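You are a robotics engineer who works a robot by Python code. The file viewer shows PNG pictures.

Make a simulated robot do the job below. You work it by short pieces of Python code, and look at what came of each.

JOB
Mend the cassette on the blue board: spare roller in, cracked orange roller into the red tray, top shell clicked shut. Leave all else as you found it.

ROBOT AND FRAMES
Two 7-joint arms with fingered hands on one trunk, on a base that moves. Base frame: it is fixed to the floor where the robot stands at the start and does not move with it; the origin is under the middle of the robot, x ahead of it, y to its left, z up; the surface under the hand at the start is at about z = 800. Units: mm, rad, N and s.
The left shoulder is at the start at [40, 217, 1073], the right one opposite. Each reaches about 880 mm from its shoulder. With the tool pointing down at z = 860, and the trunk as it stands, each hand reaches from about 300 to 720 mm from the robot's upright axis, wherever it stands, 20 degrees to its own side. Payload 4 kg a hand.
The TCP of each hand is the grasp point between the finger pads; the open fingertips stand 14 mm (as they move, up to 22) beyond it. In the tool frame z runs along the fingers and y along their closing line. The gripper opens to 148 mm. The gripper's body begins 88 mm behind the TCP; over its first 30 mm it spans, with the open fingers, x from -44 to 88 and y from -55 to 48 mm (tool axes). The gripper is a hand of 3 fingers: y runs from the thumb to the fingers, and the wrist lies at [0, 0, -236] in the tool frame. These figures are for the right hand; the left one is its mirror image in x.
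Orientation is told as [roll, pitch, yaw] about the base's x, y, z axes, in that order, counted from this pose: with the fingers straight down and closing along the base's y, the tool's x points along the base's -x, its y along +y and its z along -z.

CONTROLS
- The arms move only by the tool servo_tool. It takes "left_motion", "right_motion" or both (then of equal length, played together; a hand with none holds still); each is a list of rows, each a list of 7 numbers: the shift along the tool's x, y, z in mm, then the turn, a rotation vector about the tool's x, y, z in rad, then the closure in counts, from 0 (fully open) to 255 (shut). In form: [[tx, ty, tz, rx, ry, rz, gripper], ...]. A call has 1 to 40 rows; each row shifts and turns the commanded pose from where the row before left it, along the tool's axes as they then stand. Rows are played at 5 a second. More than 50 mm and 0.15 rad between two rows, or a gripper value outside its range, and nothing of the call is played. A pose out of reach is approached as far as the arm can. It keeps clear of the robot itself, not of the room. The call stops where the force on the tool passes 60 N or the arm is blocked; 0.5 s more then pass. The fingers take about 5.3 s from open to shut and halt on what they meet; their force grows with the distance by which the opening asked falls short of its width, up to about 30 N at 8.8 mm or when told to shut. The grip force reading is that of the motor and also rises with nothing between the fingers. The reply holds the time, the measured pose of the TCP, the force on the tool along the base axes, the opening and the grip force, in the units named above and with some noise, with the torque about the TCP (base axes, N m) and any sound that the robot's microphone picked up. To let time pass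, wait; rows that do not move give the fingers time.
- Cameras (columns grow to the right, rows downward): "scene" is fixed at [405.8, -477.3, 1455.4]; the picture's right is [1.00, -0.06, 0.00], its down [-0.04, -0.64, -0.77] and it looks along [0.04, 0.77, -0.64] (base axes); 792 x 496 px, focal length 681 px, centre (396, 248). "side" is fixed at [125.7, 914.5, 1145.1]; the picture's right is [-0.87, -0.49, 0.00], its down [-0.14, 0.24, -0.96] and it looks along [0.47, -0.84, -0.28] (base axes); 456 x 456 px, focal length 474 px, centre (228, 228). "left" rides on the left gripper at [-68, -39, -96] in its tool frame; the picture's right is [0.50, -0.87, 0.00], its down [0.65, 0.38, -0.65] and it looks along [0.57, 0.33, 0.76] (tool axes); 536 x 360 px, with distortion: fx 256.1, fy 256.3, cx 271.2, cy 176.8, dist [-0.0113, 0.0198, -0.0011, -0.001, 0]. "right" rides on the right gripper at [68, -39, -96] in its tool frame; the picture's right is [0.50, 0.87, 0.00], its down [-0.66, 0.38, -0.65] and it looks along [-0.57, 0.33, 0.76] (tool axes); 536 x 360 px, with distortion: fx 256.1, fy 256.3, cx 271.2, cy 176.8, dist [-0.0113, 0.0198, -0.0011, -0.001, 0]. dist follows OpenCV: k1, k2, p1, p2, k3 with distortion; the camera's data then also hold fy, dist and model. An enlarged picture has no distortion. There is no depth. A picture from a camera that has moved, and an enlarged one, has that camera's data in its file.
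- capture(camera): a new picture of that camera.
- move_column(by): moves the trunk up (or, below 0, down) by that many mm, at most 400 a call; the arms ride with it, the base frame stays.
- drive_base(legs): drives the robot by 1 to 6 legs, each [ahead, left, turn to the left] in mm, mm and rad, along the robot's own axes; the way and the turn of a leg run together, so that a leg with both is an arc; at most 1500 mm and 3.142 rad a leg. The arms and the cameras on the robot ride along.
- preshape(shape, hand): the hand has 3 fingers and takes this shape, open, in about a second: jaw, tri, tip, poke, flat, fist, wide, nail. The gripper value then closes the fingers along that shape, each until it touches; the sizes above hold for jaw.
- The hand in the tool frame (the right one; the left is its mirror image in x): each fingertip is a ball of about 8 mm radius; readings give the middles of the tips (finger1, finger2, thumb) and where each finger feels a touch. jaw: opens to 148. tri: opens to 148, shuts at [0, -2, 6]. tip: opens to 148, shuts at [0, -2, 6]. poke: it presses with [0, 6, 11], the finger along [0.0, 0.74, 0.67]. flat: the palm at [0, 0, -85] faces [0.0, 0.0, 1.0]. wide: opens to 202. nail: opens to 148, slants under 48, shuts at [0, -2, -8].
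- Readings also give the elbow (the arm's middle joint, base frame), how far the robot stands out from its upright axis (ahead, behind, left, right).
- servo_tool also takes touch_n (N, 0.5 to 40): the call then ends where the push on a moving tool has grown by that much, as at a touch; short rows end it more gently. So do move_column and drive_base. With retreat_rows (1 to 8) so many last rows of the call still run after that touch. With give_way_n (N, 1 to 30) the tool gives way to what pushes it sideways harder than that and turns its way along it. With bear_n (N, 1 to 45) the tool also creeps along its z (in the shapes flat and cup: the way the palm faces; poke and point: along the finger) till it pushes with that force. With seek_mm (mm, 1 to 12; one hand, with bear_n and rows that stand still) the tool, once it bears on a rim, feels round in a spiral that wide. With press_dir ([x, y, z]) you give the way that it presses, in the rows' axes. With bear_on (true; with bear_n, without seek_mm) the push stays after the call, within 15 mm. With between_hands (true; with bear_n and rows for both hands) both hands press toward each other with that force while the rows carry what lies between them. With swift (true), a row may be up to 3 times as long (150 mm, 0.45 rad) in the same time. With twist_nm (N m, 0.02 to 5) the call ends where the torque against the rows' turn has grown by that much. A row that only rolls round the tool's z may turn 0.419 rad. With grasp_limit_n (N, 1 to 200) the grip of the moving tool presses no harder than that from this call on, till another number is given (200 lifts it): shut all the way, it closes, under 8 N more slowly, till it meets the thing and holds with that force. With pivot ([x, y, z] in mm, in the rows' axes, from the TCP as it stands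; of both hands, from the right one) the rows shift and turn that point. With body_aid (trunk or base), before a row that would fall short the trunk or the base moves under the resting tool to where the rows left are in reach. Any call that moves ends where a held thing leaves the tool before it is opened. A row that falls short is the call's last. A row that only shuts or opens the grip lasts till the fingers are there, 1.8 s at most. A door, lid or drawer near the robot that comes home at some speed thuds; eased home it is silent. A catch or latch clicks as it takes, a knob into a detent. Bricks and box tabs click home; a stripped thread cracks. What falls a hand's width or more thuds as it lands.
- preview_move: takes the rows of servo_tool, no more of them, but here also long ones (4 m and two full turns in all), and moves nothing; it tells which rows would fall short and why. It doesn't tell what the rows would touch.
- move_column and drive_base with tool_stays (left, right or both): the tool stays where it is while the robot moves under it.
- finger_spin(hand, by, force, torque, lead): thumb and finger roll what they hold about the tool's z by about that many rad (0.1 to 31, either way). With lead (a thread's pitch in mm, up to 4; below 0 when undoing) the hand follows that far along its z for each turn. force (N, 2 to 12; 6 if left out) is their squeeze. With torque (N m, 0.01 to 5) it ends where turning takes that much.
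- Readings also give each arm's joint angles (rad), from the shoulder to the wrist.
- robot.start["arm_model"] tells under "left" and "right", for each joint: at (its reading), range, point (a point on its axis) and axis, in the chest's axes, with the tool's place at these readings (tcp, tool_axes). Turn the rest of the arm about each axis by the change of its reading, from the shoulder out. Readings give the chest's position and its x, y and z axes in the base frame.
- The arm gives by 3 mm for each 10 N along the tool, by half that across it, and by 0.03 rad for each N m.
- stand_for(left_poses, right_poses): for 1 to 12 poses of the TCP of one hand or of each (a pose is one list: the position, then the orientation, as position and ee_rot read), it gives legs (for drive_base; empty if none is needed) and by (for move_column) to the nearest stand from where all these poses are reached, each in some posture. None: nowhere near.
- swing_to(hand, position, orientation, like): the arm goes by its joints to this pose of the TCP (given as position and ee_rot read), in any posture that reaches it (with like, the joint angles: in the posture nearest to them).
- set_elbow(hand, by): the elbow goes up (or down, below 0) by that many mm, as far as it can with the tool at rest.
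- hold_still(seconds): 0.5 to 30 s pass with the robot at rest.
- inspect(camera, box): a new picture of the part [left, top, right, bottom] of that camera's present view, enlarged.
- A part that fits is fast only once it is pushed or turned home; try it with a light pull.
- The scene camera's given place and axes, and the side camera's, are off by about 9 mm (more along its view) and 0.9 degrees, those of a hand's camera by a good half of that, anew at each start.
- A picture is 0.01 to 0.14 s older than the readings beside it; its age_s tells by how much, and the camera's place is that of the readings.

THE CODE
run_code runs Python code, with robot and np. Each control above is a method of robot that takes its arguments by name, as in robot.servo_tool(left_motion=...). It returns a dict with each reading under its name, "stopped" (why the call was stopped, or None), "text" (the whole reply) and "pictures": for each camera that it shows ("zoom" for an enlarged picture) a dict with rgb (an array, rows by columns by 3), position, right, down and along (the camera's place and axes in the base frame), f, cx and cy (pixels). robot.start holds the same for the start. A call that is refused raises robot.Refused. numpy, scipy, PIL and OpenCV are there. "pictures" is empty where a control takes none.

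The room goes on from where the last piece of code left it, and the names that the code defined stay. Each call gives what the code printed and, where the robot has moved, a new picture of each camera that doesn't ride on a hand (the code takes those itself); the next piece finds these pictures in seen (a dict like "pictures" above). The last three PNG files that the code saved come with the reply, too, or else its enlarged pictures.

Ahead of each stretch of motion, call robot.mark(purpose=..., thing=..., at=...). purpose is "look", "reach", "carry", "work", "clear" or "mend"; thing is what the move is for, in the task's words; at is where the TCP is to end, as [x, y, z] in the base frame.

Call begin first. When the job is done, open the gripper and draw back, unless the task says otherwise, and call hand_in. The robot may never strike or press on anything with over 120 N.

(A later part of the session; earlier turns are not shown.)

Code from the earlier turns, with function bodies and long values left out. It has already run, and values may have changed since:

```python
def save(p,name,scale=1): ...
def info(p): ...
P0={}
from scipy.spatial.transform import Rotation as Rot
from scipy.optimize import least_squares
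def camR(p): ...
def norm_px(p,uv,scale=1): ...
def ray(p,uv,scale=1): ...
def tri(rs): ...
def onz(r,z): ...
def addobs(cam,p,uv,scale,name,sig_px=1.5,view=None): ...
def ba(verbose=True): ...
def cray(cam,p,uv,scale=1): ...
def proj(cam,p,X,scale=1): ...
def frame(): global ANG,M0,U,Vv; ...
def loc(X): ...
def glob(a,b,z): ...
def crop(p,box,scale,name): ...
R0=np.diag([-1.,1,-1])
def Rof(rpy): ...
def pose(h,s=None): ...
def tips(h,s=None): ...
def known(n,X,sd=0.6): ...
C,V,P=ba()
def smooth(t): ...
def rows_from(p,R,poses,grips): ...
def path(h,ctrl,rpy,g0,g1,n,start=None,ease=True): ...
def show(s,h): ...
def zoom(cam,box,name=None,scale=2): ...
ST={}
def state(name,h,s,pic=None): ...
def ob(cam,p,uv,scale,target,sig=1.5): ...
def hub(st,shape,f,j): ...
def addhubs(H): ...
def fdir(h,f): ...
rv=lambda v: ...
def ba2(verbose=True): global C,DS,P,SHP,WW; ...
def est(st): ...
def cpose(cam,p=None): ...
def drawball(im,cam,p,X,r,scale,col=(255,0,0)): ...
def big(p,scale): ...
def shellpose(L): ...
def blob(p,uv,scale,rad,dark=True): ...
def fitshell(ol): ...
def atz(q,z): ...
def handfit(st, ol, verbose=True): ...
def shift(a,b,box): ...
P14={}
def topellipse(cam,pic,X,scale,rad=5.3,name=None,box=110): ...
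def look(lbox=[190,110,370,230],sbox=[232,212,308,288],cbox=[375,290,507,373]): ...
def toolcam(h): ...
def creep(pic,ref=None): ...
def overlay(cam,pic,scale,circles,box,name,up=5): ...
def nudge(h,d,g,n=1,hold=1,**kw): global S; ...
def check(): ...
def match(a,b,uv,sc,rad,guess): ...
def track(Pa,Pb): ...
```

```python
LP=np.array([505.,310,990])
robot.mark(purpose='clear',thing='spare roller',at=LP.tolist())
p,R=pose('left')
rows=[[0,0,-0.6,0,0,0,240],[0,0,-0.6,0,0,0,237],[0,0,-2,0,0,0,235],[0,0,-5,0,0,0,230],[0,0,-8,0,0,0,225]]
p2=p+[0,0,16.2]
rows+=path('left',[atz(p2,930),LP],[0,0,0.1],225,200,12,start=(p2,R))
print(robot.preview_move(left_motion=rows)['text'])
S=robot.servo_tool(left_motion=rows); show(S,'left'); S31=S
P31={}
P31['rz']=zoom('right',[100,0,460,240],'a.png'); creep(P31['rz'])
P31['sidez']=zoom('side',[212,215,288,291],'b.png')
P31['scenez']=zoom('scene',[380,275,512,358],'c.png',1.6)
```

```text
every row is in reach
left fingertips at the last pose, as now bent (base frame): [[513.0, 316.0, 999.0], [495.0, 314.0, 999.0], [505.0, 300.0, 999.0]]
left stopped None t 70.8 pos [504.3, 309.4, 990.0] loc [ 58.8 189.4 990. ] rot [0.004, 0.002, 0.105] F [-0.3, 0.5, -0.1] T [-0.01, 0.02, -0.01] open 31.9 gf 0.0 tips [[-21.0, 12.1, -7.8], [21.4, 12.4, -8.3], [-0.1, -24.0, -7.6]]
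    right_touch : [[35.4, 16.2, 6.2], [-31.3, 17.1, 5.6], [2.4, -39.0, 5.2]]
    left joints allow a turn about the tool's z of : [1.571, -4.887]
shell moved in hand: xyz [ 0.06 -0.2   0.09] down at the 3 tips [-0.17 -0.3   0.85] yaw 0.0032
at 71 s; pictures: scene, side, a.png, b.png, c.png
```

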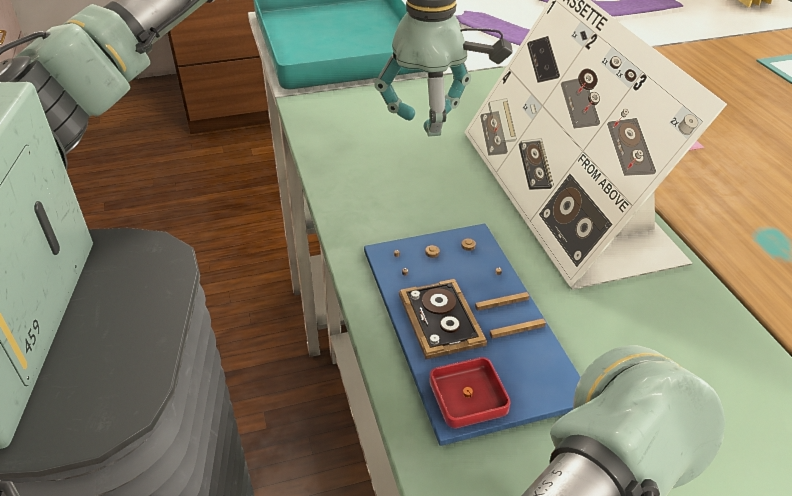

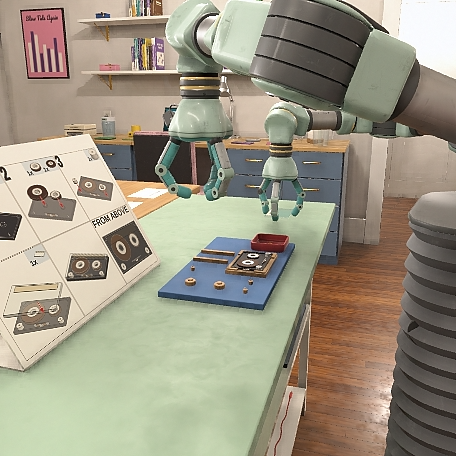

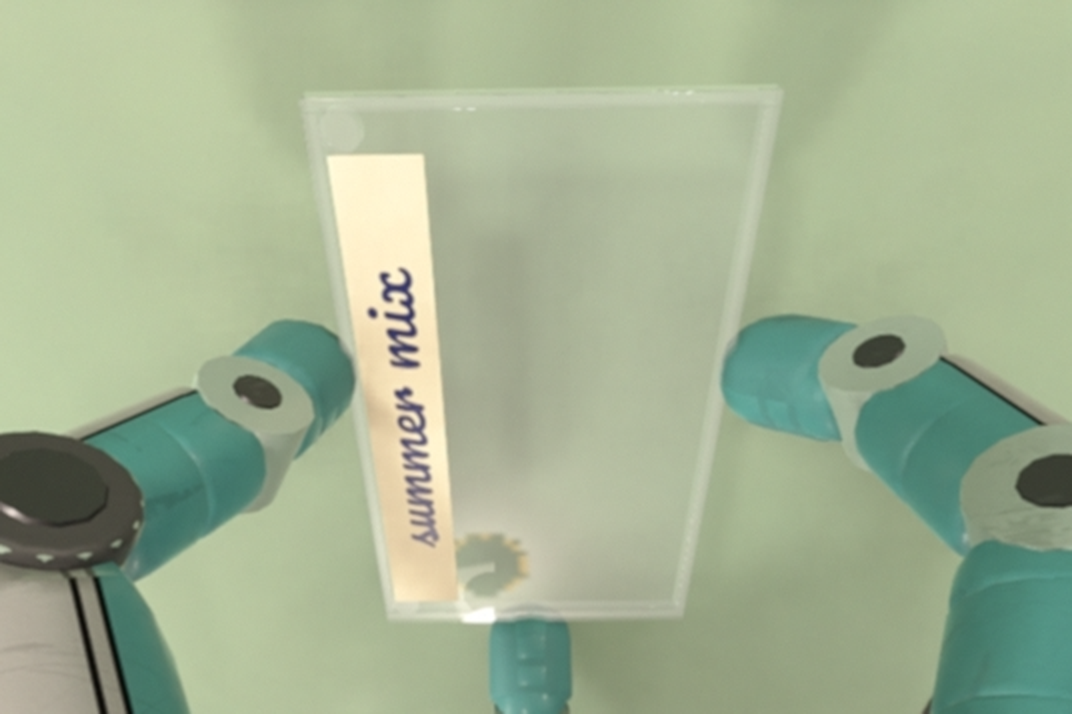

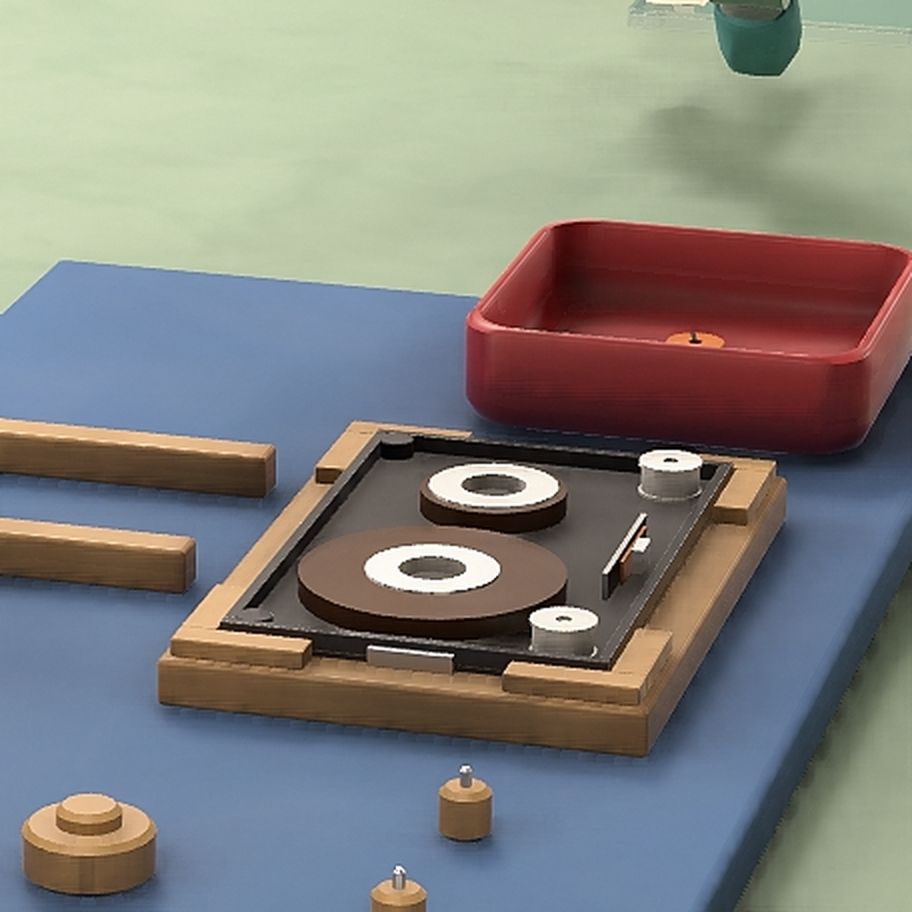

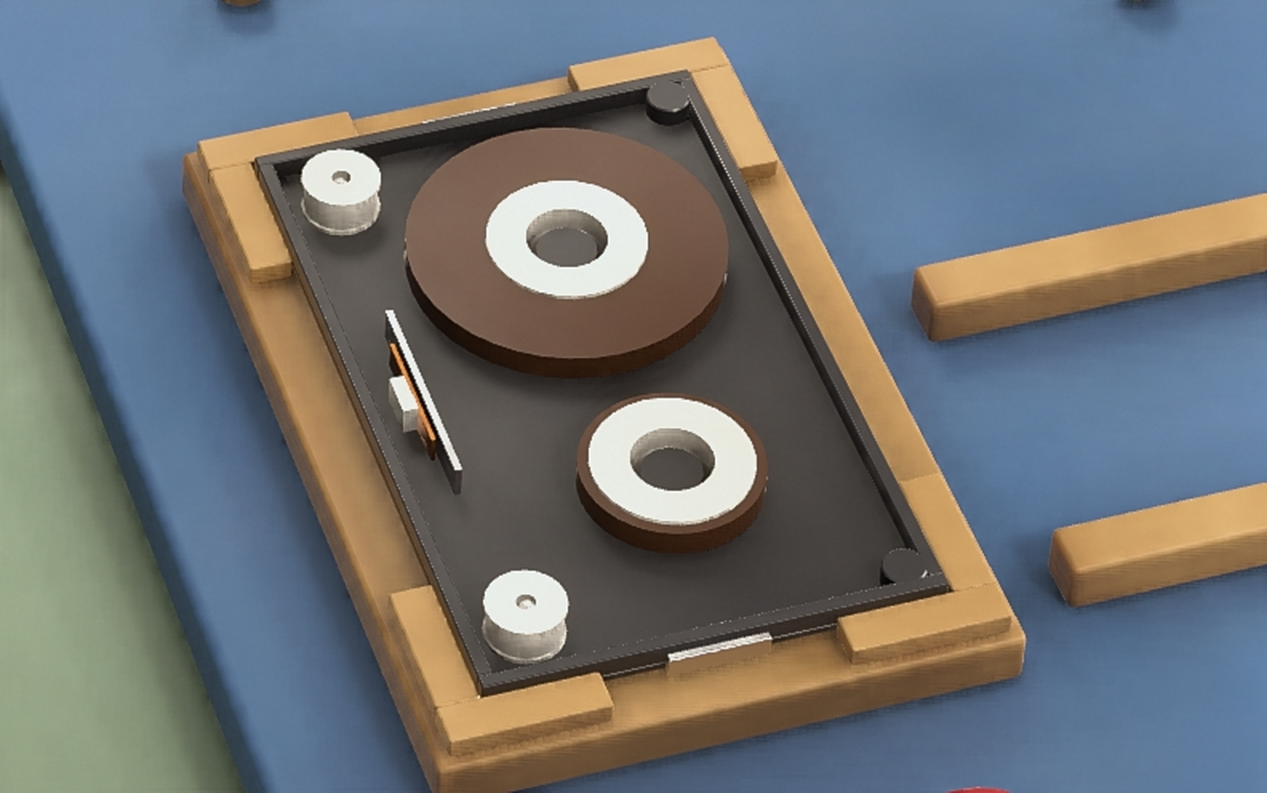

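```python
state('R31','right',S31,P31['rz']); DS['R31']=np.zeros(6); p,R=est('R31')
z=P31['rz']
sc_,sR=fitshell([('L1','R31',z,(424,154),2),('L2','R31',z,(327,155),2),('L4','R31',z,(395,600),2),('L3','R31',z,(458,600),2),
((-31.9,-49.1,-.2),'R31',z,(785,93),2),((31.9,-49.1,-.2),'R31',z,(300,100),2),((31.9,49.1,-.2),'R31',z,(388,621),2),((-31.9,49.1,-.2),'R31',z,(686,617),2)])
ST.pop('R31')
# hand pose that puts the shell home (yaw only corrected)
th=Rot.from_matrix(sR).as_rotvec()[2]; Rz=rv([0,0,-th])
HOME=glob(22.4,0,P['L1'][2])
tgt=HOME+Rz@(p-sc_); yaw=Rot.from_matrix(Rz@R@R0).as_euler('xyz')[2]; print(loc(tgt),yaw,Rot.from_matrix(R@R0).as_euler('xyz'))
hov=atz(tgt,843)
rows=path('right',[[590,-190,885],atz(hov,890),atz(hov,870),hov],[0,0,yaw],146,146,17)+[[0,0,0,0,0,0,146]]
pv=robot.preview_move(right_motion=rows+[[0,0,10,0,0,0,146]])['text']; print(pv)
if pv.startswith('every row') and np.linalg.norm((tgt-glob(22.6,13.6,834))[:2])<2.5:
    robot.mark(purpose='carry',thing='top shell',at=atz(tgt,834.5).tolist())
    S=robot.servo_tool(right_motion=rows); show(S,'right'); S32=S
    def lookr():
        Q={}
        Q['rz']=zoom('right',[100,0,460,240],'a.png'); Q['sidez']=zoom('side',[212,215,288,291],'b.png'); Q['scenez']=zoom('scene',[395,270,527,353],'c.png',1.6); return Q
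    P32=lookr()
```

```text
shell centre [  45.  -114.5  591. ] rot about a,b,z [ 0.6362  0.0291 -0.087 ] res [  57.9  316.4  134.1  313.6   55.     5.3   12.6    6.5 -225.5  374.2
  157.2  358.2   56.5   -7.1 -140.8    5.6]
[  32.7 -233.2 1078. ] 1.3542486549432824 [-0.00216853 -0.005853    1.26720171]
every row is in reach
right fingertips at the last pose, as now bent (base frame): [[541.0, -142.0, 826.0], [559.0, -69.0, 826.0], [614.0, -119.0, 826.0]]
at 71 s; pictures: scene, side
```

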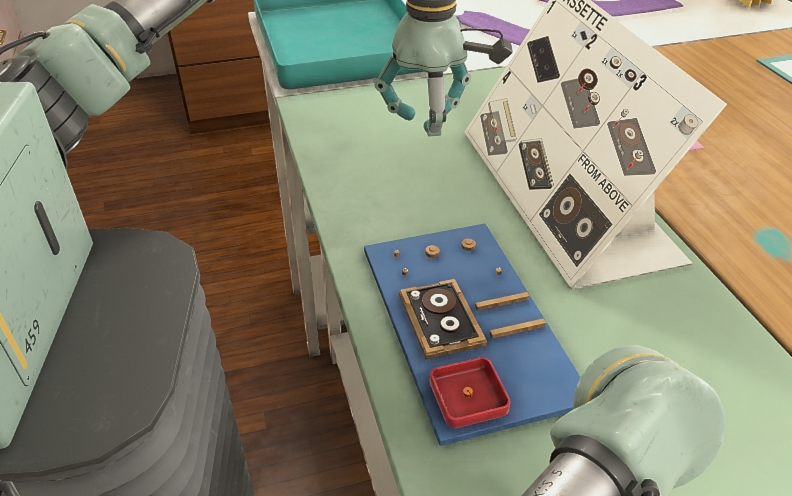

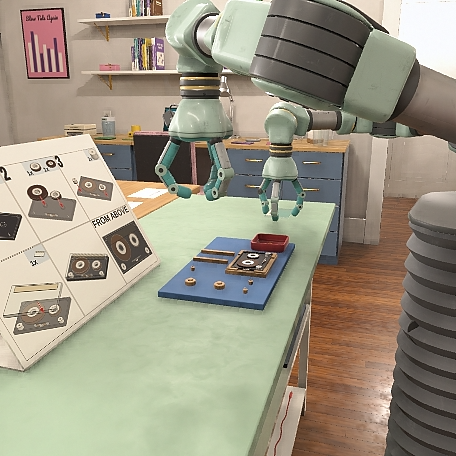

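```python
def fitshell(ol,x0=None):
    A={k:P[k]-glob(22.4,0,P['L1'][2]) for k in ['L1','L2','L3','L4']}
    def res(x):
        r=[]
        for k,cam,pic,uv,sc in ol:
            X=x[:3]+rv(x[3:])@A[k] if isinstance(k,str) else x[:3]+rv(x[3:])@(k[0]*Vv+k[1]*U+np.array([0,0,k[2]]))
            r+=list((proj(cam,pic,X,sc)[0]-uv)*(1 if isinstance(k,str) else 0.5))
        return r
    s=least_squares(res,np.r_[glob(22,0,835) if x0 is None else x0,0,0,0],x_scale=[1,1,1,.01,.01,.01]); x=s.x
    print('shell centre',np.round([(x[:3]-M0)@Vv,(x[:3]-M0)@U,x[2]],2),'rot about a,b,z',np.round([x[3:]@Vv,x[3:]@U,x[5]],4),'res',np.round(s.fun,1)); return x[:3],rv(x[3:])
state('R31','right',S31,P31['rz']); DS['R31']=np.zeros(6); p,R=est('R31')
z=P31['rz']
sc_,sR=fitshell([('L1','R31',z,(424,154),2),('L2','R31',z,(327,155),2),('L4','R31',z,(395,600),2),('L3','R31',z,(458,600),2),
((-31.9,-49.1,-.2),'R31',z,(785,93),2),((31.9,-49.1,-.2),'R31',z,(300,100),2),((31.9,49.1,-.2),'R31',z,(388,621),2),((-31.9,49.1,-.2),'R31',z,(686,617),2)],p-13*U-[0,0,4])
ST.pop('R31')
th=Rot.from_matrix(sR).as_rotvec()[2]; Rz=rv([0,0,-th])
tgt=HOME+Rz@(p-sc_); yaw=Rot.from_matrix(Rz@R@R0).as_euler('xyz')[2]; print(loc(tgt),yaw)
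hov=atz(tgt,843)
rows=path('right',[[590,-190,885],atz(hov,890),atz(hov,870),hov],[0,0,yaw],146,146,17)+[[0,0,0,0,0,0,146]]
pv=robot.preview_move(right_motion=rows+[[0,0,10,0,0,0,146]])['text']; print(pv)
def lookr():
    Q={}
    Q['rz']=zoom('right',[100,0,460,240],'a.png'); Q['sidez']=zoom('side',[212,215,288,291],'b.png'); Q['scenez']=zoom('scene',[395,270,527,353],'c.png',1.6); return Q
if pv.startswith('every row') and np.linalg.norm((tgt-glob(22.6,13.6,834))[:2])<2.5:
    robot.mark(purpose='carry',thing='top shell',at=atz(tgt,834.5).tolist())
    S=robot.servo_tool(right_motion=rows); show(S,'right'); S32=S
    P32=lookr()
```

```text
shell centre [  34.79 -361.68  834.6 ] rot about a,b,z [ 0.0193 -0.003   0.0087] res [-0.9 -1.   0.8 -0.7  1.2  1.3  0.5 -0.7  0.4  1.5 -1.1  1.6 -1.4 -0.5
 -0.8 -0.2]
[ 22.7  13.9 834.4] 1.2584887336903143
every row is in reach
right fingertips at the last pose, as now bent (base frame): [[475.0, 101.0, 826.0], [500.0, 172.0, 826.0], [550.0, 116.0, 826.0]]
right stopped None t 75.3 pos [508.4, 130.1, 842.1] loc [ 23.8  13.5 842.1] rot [-0.001, 0.002, 1.259] F [0.7, 0.4, 0.6] T [0.0, 0.01, -0.01] open 70.9 gf 2.3 tips [[37.9, 22.0, 6.2], [-37.0, 20.8, 6.1], [-0.4, -43.6, 6.3]]
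    right_touch : [[34.8, 15.4, 6.1], [-31.5, 15.5, 5.9], [3.1, -39.6, 5.8]]
    right joints allow a turn about the tool's z of : [2.269, -4.014]
at 75 s; pictures: scene, side, a.png, b.png, c.png
```

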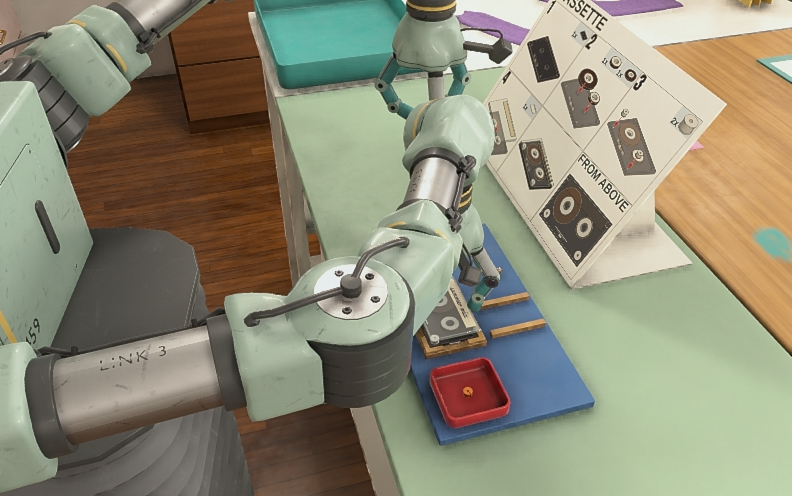

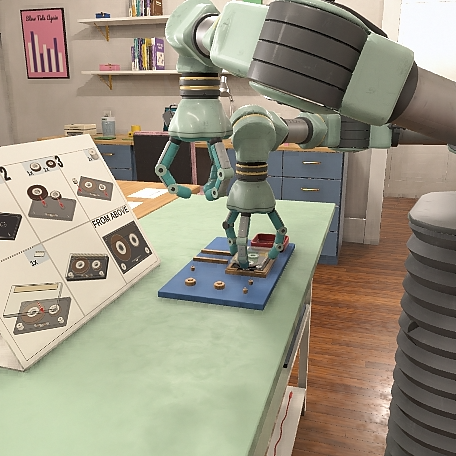

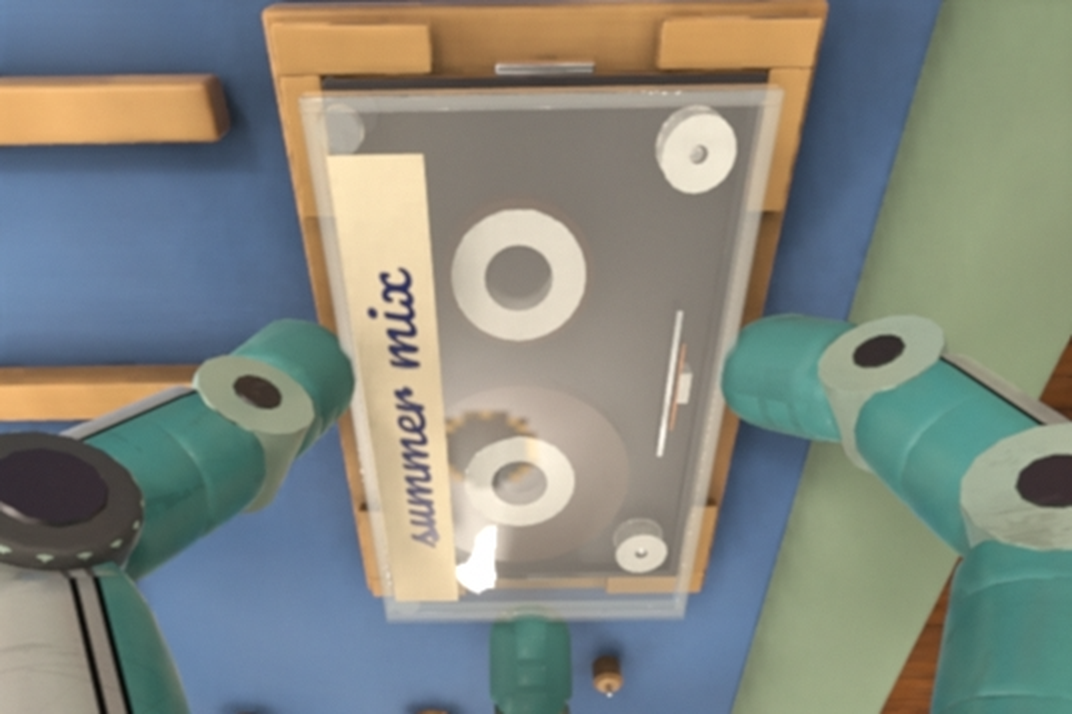

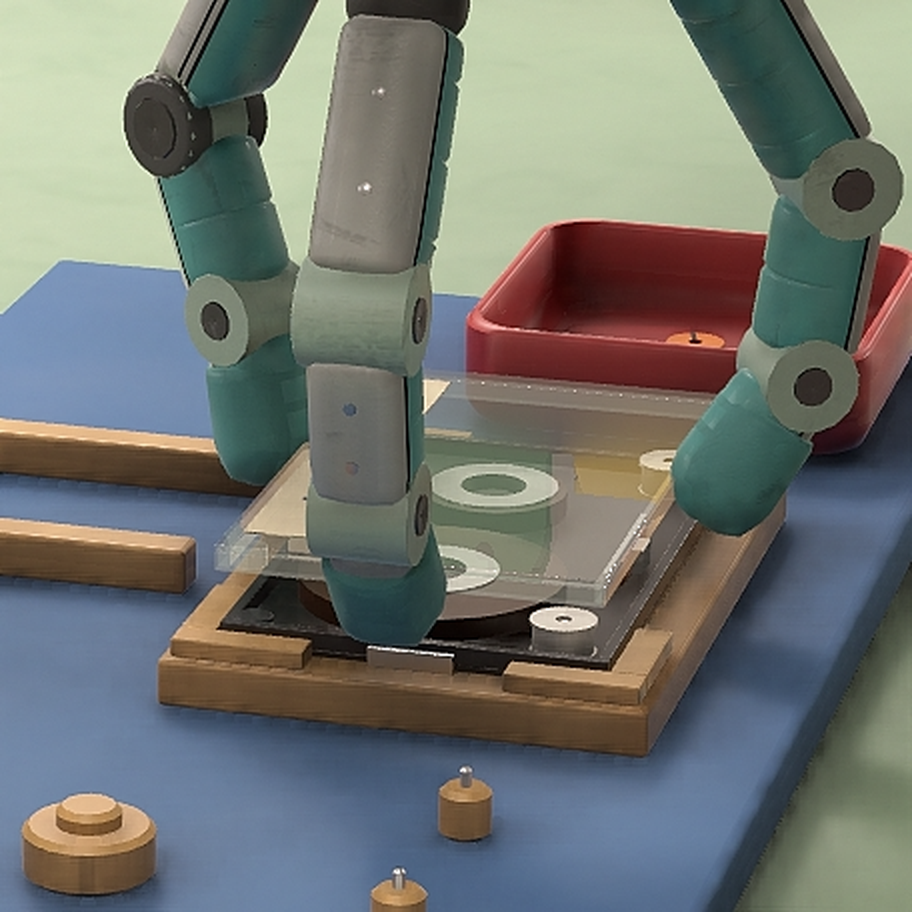

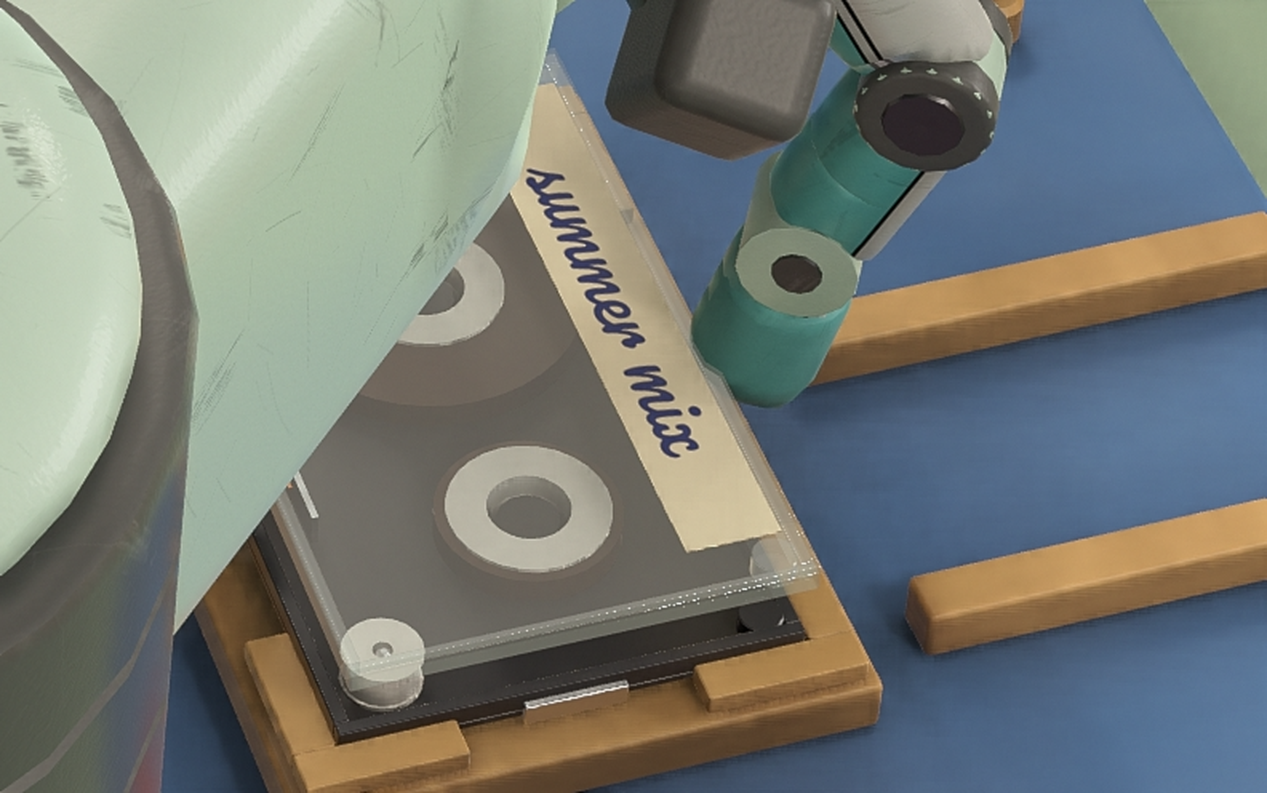

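```python
state('R32','right',S32,P32['rz']); z=P32['rz']
P['N']=onz(cray('scene',P31['scenez'],(526,602),1.6),P['W'][2])
p,R=handfit('R32',[('R32',z,(641,552),2,'W'),('R32',z,(518.5,277),2,'Hs'),('R32',z,(699,153),2,'N'),('R32',z,(519,483),2,'Hl')])
sc_,sR=fitshell([('L1','R32',z,(424,153.5),2),('L2','R32',z,(327,154.5),2),('L4','R32',z,(395,599),2),('L3','R32',z,(458,599),2),
((-31.9,-49.1,-.2),'R32',z,(785,93),2),((31.9,-49.1,-.2),'R32',z,(300,100),2),((31.9,49.1,-.2),'R32',z,(387,619),2),((-31.9,49.1,-.2),'R32',z,(686,616),2),
('L1','scene',P32['scenez'],(686,551),1.6),('L2','scene',P32['scenez'],(782,531),1.6),('L4','scene',P32['scenez'],(553,84),1.6),
('L4','side',P32['sidez'],(241,531),2),((-31.9,49.1,-4.8),'side',P32['sidez'],(606,609),2),((31.9,49.1,-4.8),'side',P32['sidez'],(215,569),2),((-31.9,-49.1,-4.8),'scene',P32['scenez'],(349,692),1.6),((31.9,-49.1,-4.8),'scene',P32['scenez'],(819,586),1.6)])
# same fit on the untouched shell at the start, as the reference
_=fitshell([('L1','scene',P0['scenez'],(673,496),1.6),('L2','scene',P0['scenez'],(768,476),1.6),('L1','side',P0['sidez'],(420,249),2),('L2','side',P0['sidez'],(346,243),2),('L3','side',P0['sidez'],(292,415),2),('L4','side',P0['sidez'],(212,407),2),((-31.9,49.1,-4.8),'side',P14['sidez'],(611,659),2),((-31.9,-49.1,-4.8),'scene',P14['scenez'],(481,682),1.6)])
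```

```text
R32 [ 23.58  13.8  842.12] [-0.0012  0.0027  1.2583] res [ 0.2  0.5 -0.1 -0.3 -0.2  0.2  0.1 -0.4  0.2  0.  -0.1  0.1  0.1  0. ]
shell centre [ 23.36  -0.32 837.6 ] rot about a,b,z [ 0.0057  0.0003 -0.0018] res [-1.3 -1.2 -0.1 -1.   0.5  1.4 -0.2 -0.6  1.   1.3 -1.6  1.1 -1.3 -0.
 -1.2 -0.3  0.8  0.5 -0.7  0.  -0.1 -1.2  1.9  0.7 -0.3  0.6 -0.2  0.5
 -1.3 -0.7 -0.9 -0.1]
shell centre [ 22.32   0.1  829.69] rot about a,b,z [0.0015 0.0044 0.0001] res [ 1.2 -0.1  0.1 -0.5 -0.3  0.4  1.5  0.3 -0.5 -0.6  0.7  0.5 -0.   0.2
 -0.8  0. ]
at 75 s; pictures: none, as the robot has not moved
```

```python
sc32=sc_.copy(); HOME2=glob(22.35,0.05,829.6)
R=pose('right')[1]; d=-1.0*Vv+0.35*U
rows=[list(map(float,R.T@(d*f+np.array([0,0,-dz]))))+[0,0,0,146] for f,dz in [(0.7,1.5),(0.3,2.3),(0,1.5),(0,0),(0,0)]]
S=robot.servo_tool(right_motion=rows); show(S,'right'); S33=S
P33=lookr()
def trackshell(Pb):
    A=[];b=[]
    for cam,key,sc,uv,X,rad in [('side','sidez',2,(812,387),glob(-20,-10,855),28),('side','sidez',2,(215,320),glob(65,-10,857),24),('scene','scenez',1.6,(670,430),glob(45,-25,837.6),30),('scene','scenez',1.6,(600,300),glob(45,0,837.6),30)]:
        J=np.array([proj(cam,P32[key],X+e,sc)[0]-proj(cam,P32[key],X,sc)[0] for e in np.eye(3)]).T
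        A.append(J); b.append(match(P32[key],Pb[key],uv,sc,rad,J@[0,0,S['right_position'][2]-842.1]))
    A=np.vstack(A);b=np.concatenate(b); d=np.linalg.lstsq(A,b,rcond=None)[0]; e=sc32+d-HOME2
    print('shell - home (a,b,z)',np.round([e@Vv,e@U,e[2]],2),'res',np.round(A@d-b,1)); return e
e=trackshell(P33)
```

```text
right stopped None t 76.3 pos [507.5, 130.2, 836.9] loc [ 22.9  13.8 836.9] rot [-0.002, 0.002, 1.259] F [0.5, 0.5, -0.9] T [-0.03, -0.03, 0.0] open 70.9 gf 3.0 tips [[37.9, 22.0, 6.2], [-37.0, 20.8, 6.1], [-0.4, -43.6, 6.3]]
    left_mean force : [0.08, -0.27, 0.11]
    right_mean force : [-0.19, -0.01, 0.18]
    right_touch : [[34.7, 16.5, 6.3], [-30.9, 17.1, 6.1], [2.9, -39.1, 5.9]]
    right joints allow a turn about the tool's z of : [2.269, -4.014]
shell - home (a,b,z) [-0.3  -0.75  2.76] res [-0.2 -0.  -0.1 -0.1 -0.3  0.1  0.1  0.1]
at 76 s; pictures: scene, side, a.png, b.png, c.png
```

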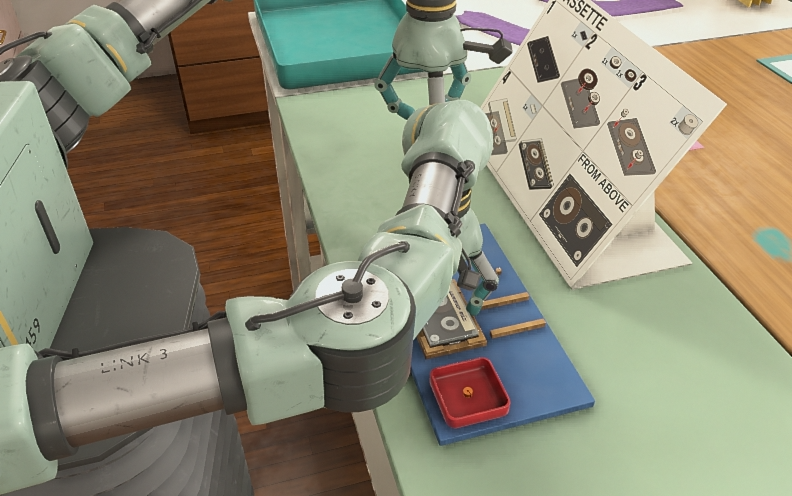

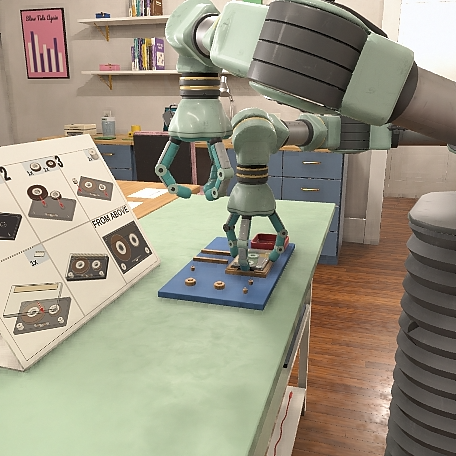

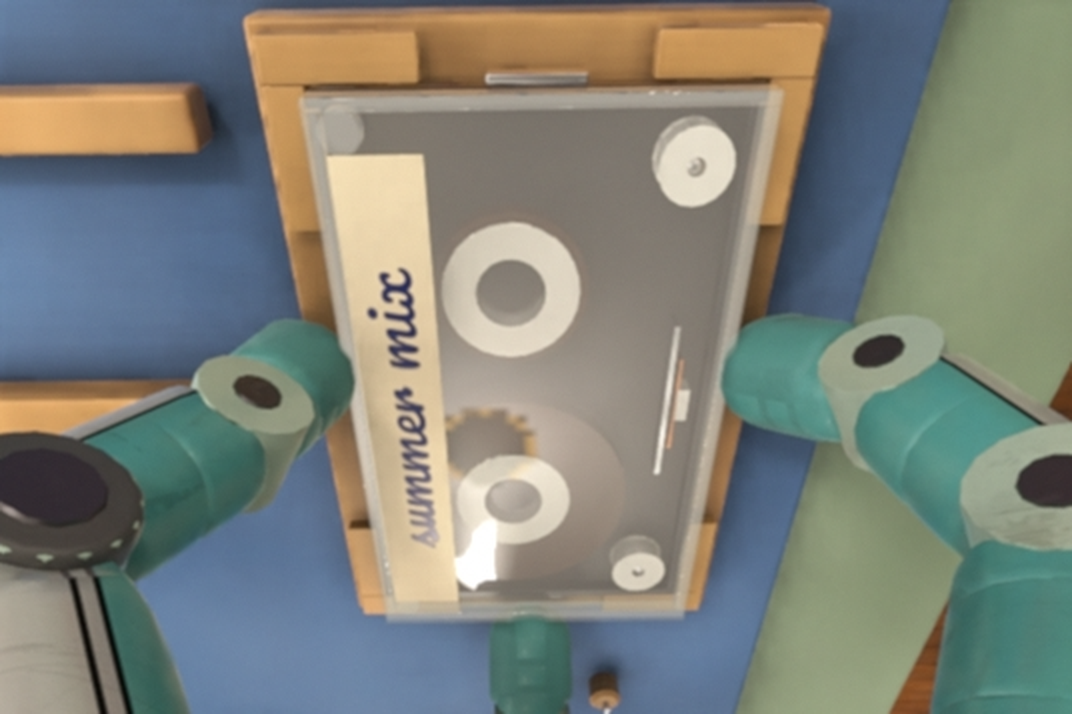

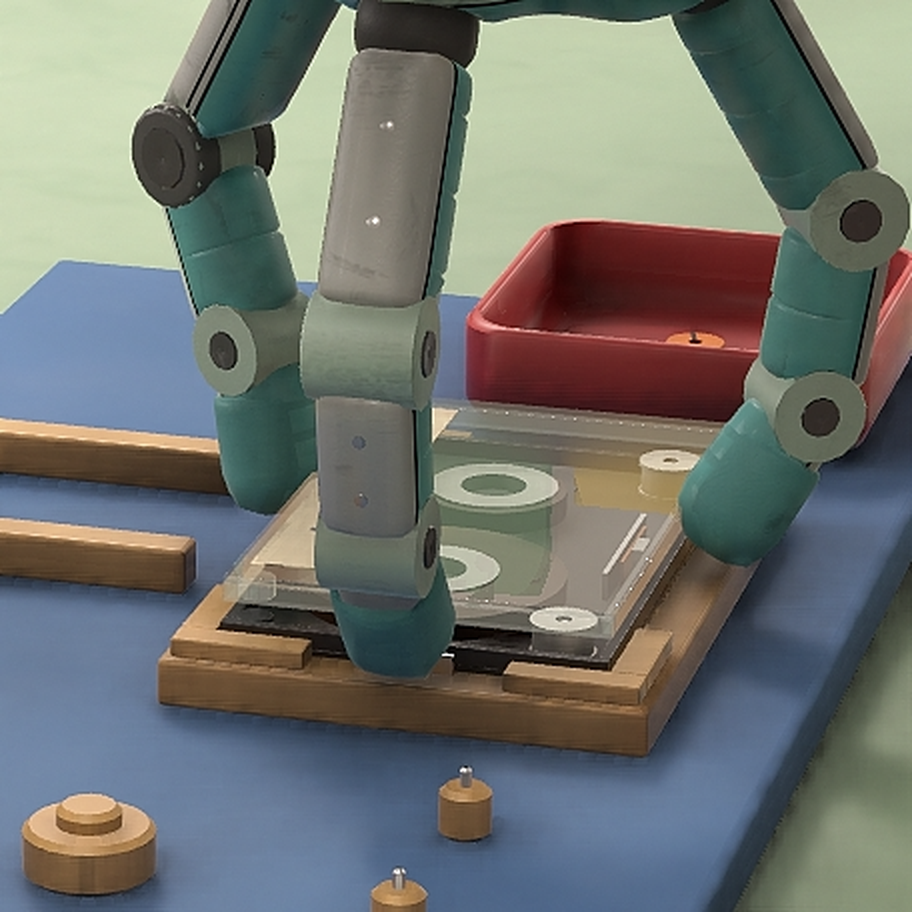

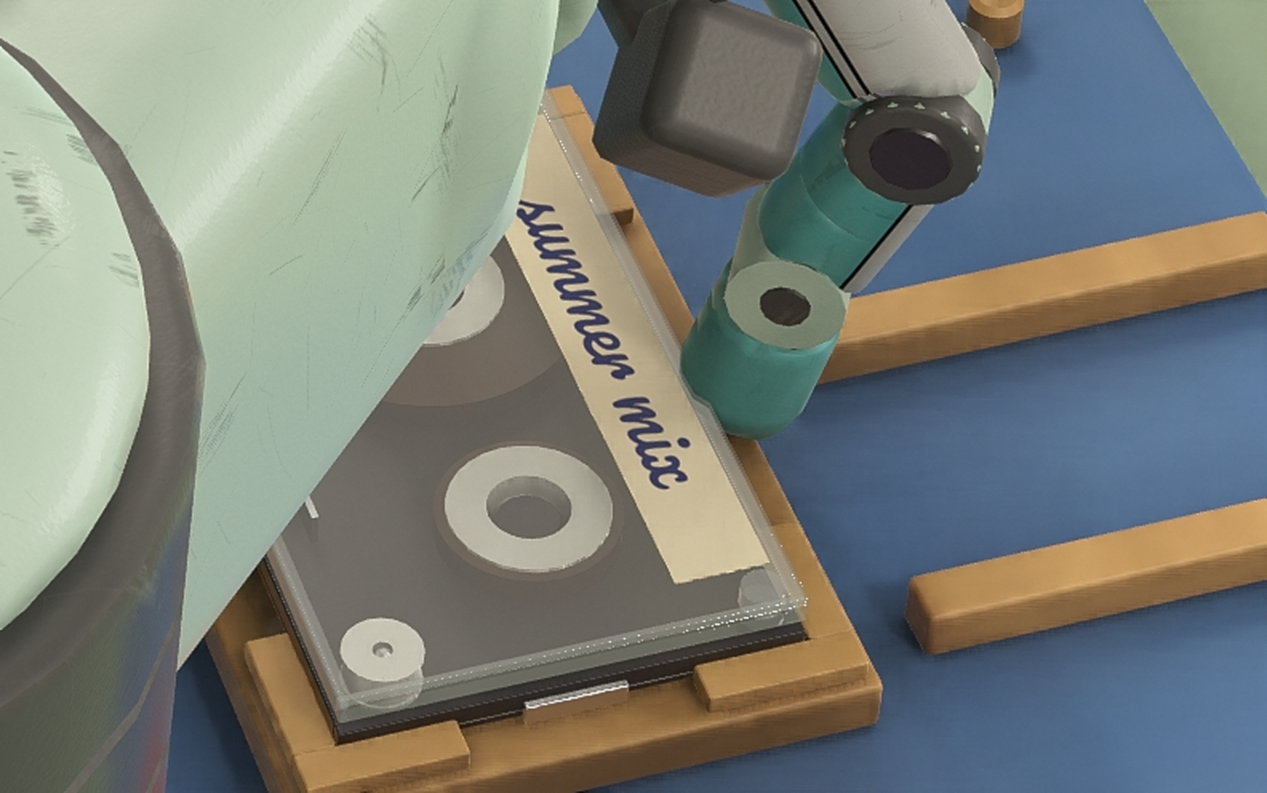

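```python
R=pose('right')[1]; d=0.2*Vv+0.65*U
rows=[list(map(float,R.T@(d*f+np.array([0,0,-dz]))))+[0,0,0,146] for f,dz in [(1,0.5),(0,0.9),(0,0.6),(0,0),(0,0)]]
S=robot.servo_tool(right_motion=rows,touch_n=3); show(S,'right'); S34=S
P34=lookr(); e=trackshell(P34)
```

```text
right stopped None t 77.5 pos [507.0, 129.6, 834.0] loc [ 22.3  13.4 834. ] rot [-0.001, 0.002, 1.259] F [-1.3, -0.4, 0.8] T [0.0, 0.0, 0.04] open 70.9 gf 3.0 tips [[37.9, 22.0, 6.2], [-37.0, 20.8, 6.1], [-0.4, -43.6, 6.3]]
    left_mean force : [0.11, -0.08, -0.04]
    right_mean force : [-0.11, 0.02, 0.38]
    right_touch : [[34.8, 17.0, 7.1], [-31.9, 18.6, 8.4], [4.1, -39.1, 6.0]]
    right joints allow a turn about the tool's z of : [2.269, -4.014]
shell - home (a,b,z) [0.38 0.14 1.12] res [-0.3 -0.2 -0.3 -0.2 -0.2  0.4 -0.3 -0.1]
at 78 s; pictures: scene, side, a.png, b.png, c.png
```

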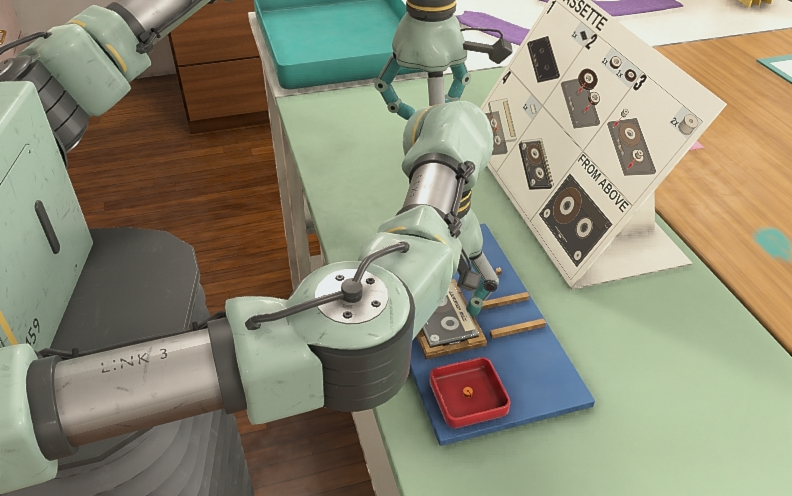

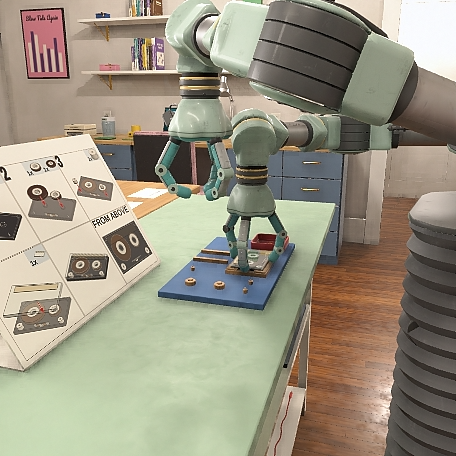

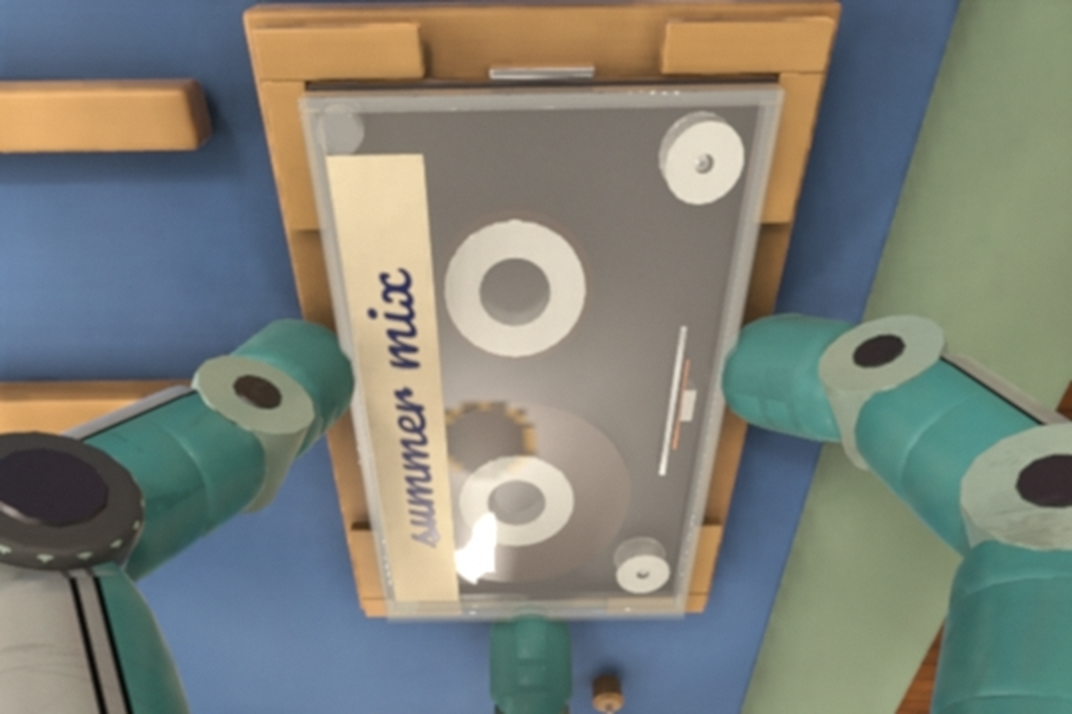

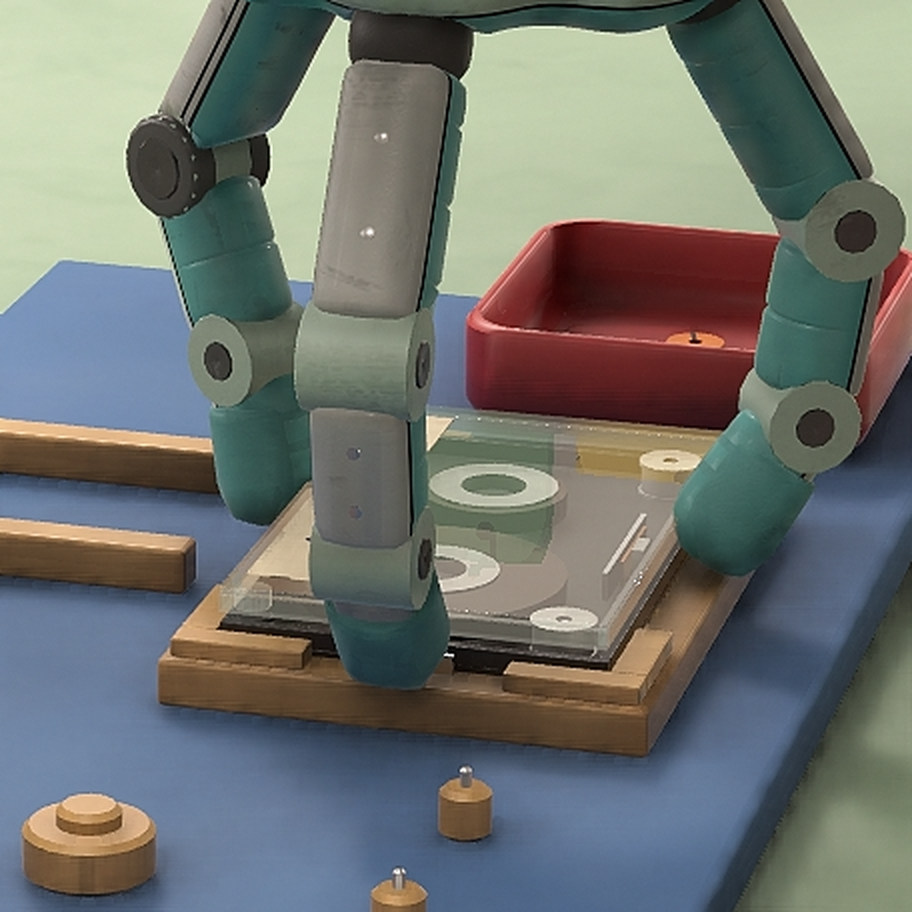

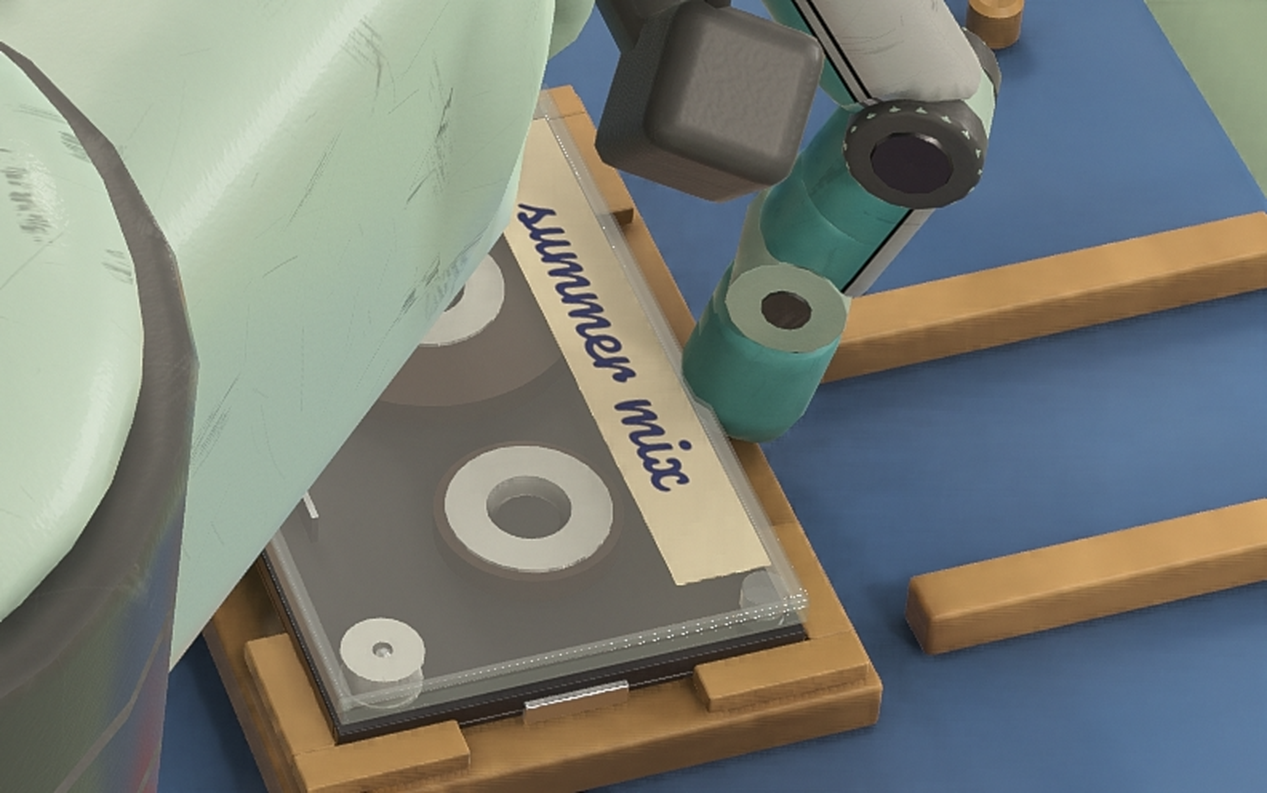

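```python
p=glob(22.8,14.1,835.1); R=pose('right')[1]
PR=glob(22.4,0,849.5)
robot.mark(purpose='reach',thing='top shell',at=atz(PR,845.5).tolist())
ps=[(p,R),(p,R),(p+[0,0,0.5],R),(p+[0,0,4],R),(p+[0,0,10],R),(p+[0,0,15.5],R)]; gs=[124,114,110,110,110,110]
n=9
for i in range(1,n+1):
    s=smooth(i/n); ps.append((atz(p+(PR-p)*s,852+2*np.sin(np.pi*i/n)-2.5*s),R)); gs.append(110+85*i/n)
S=robot.servo_tool(right_motion=rows_from(p,R,ps,gs)); show(S,'right'); S35=S
P35=lookr()
def shellnow(Q):
    # against the untouched shell at the start
    A=[];b=[]
    for cam,key,k0,sc,uv,X,rad in [('scene','scenez','scenez',1.6,(600,265),glob(45,-5,829.5),26),('scene','scenez','scenez',1.6,(565,195),glob(45,8,829.5),26),('side','sidez','sidez',2,(222,402),glob(51,42,829.5),16)]:
        J=np.array([proj(cam,Q[key],X+e,sc)[0]-proj(cam,Q[key],X,sc)[0] for e in np.eye(3)]).T
        off=proj(cam,Q[key],X,sc)[0]-proj(cam,P0[k0],X,sc)[0]
        A.append(J); b.append(match(P0[k0],Q[key],uv,sc,rad,off)-off)
    A=np.vstack(A);b=np.concatenate(b); e=np.linalg.lstsq(A,b,rcond=None)[0]
    print('shell - start (a,b,z)',np.round([e@Vv,e@U,e[2]],2),'px',np.round(b,1),'res',np.round(A@e-b,1))
shellnow(P35)
```

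```text
right stopped None t 82.8 pos [509.7, 117.8, 850.7] loc [ 22.4   1.3 850.7] rot [-0.001, 0.002, 1.259] F [0.1, 0.5, -0.1] T [-0.01, 0.01, -0.02] open 34.4 gf 0.1 tips [[20.6, 12.0, 6.0], [-21.1, 12.0, 6.0], [0.3, -24.7, 5.2]]
    right joints allow a turn about the tool's z of : [2.269, -4.014]
shell - start (a,b,z) [ 0.3  -1.49  0.33] px [ 8.7 19.3  2.2 -7.7 -0.7 -5.8] res [ -2.6 -13.7   3.8  13.2   1.5   0.6]
at 83 s; pictures: scene, side, a.png, b.png, c.png
```

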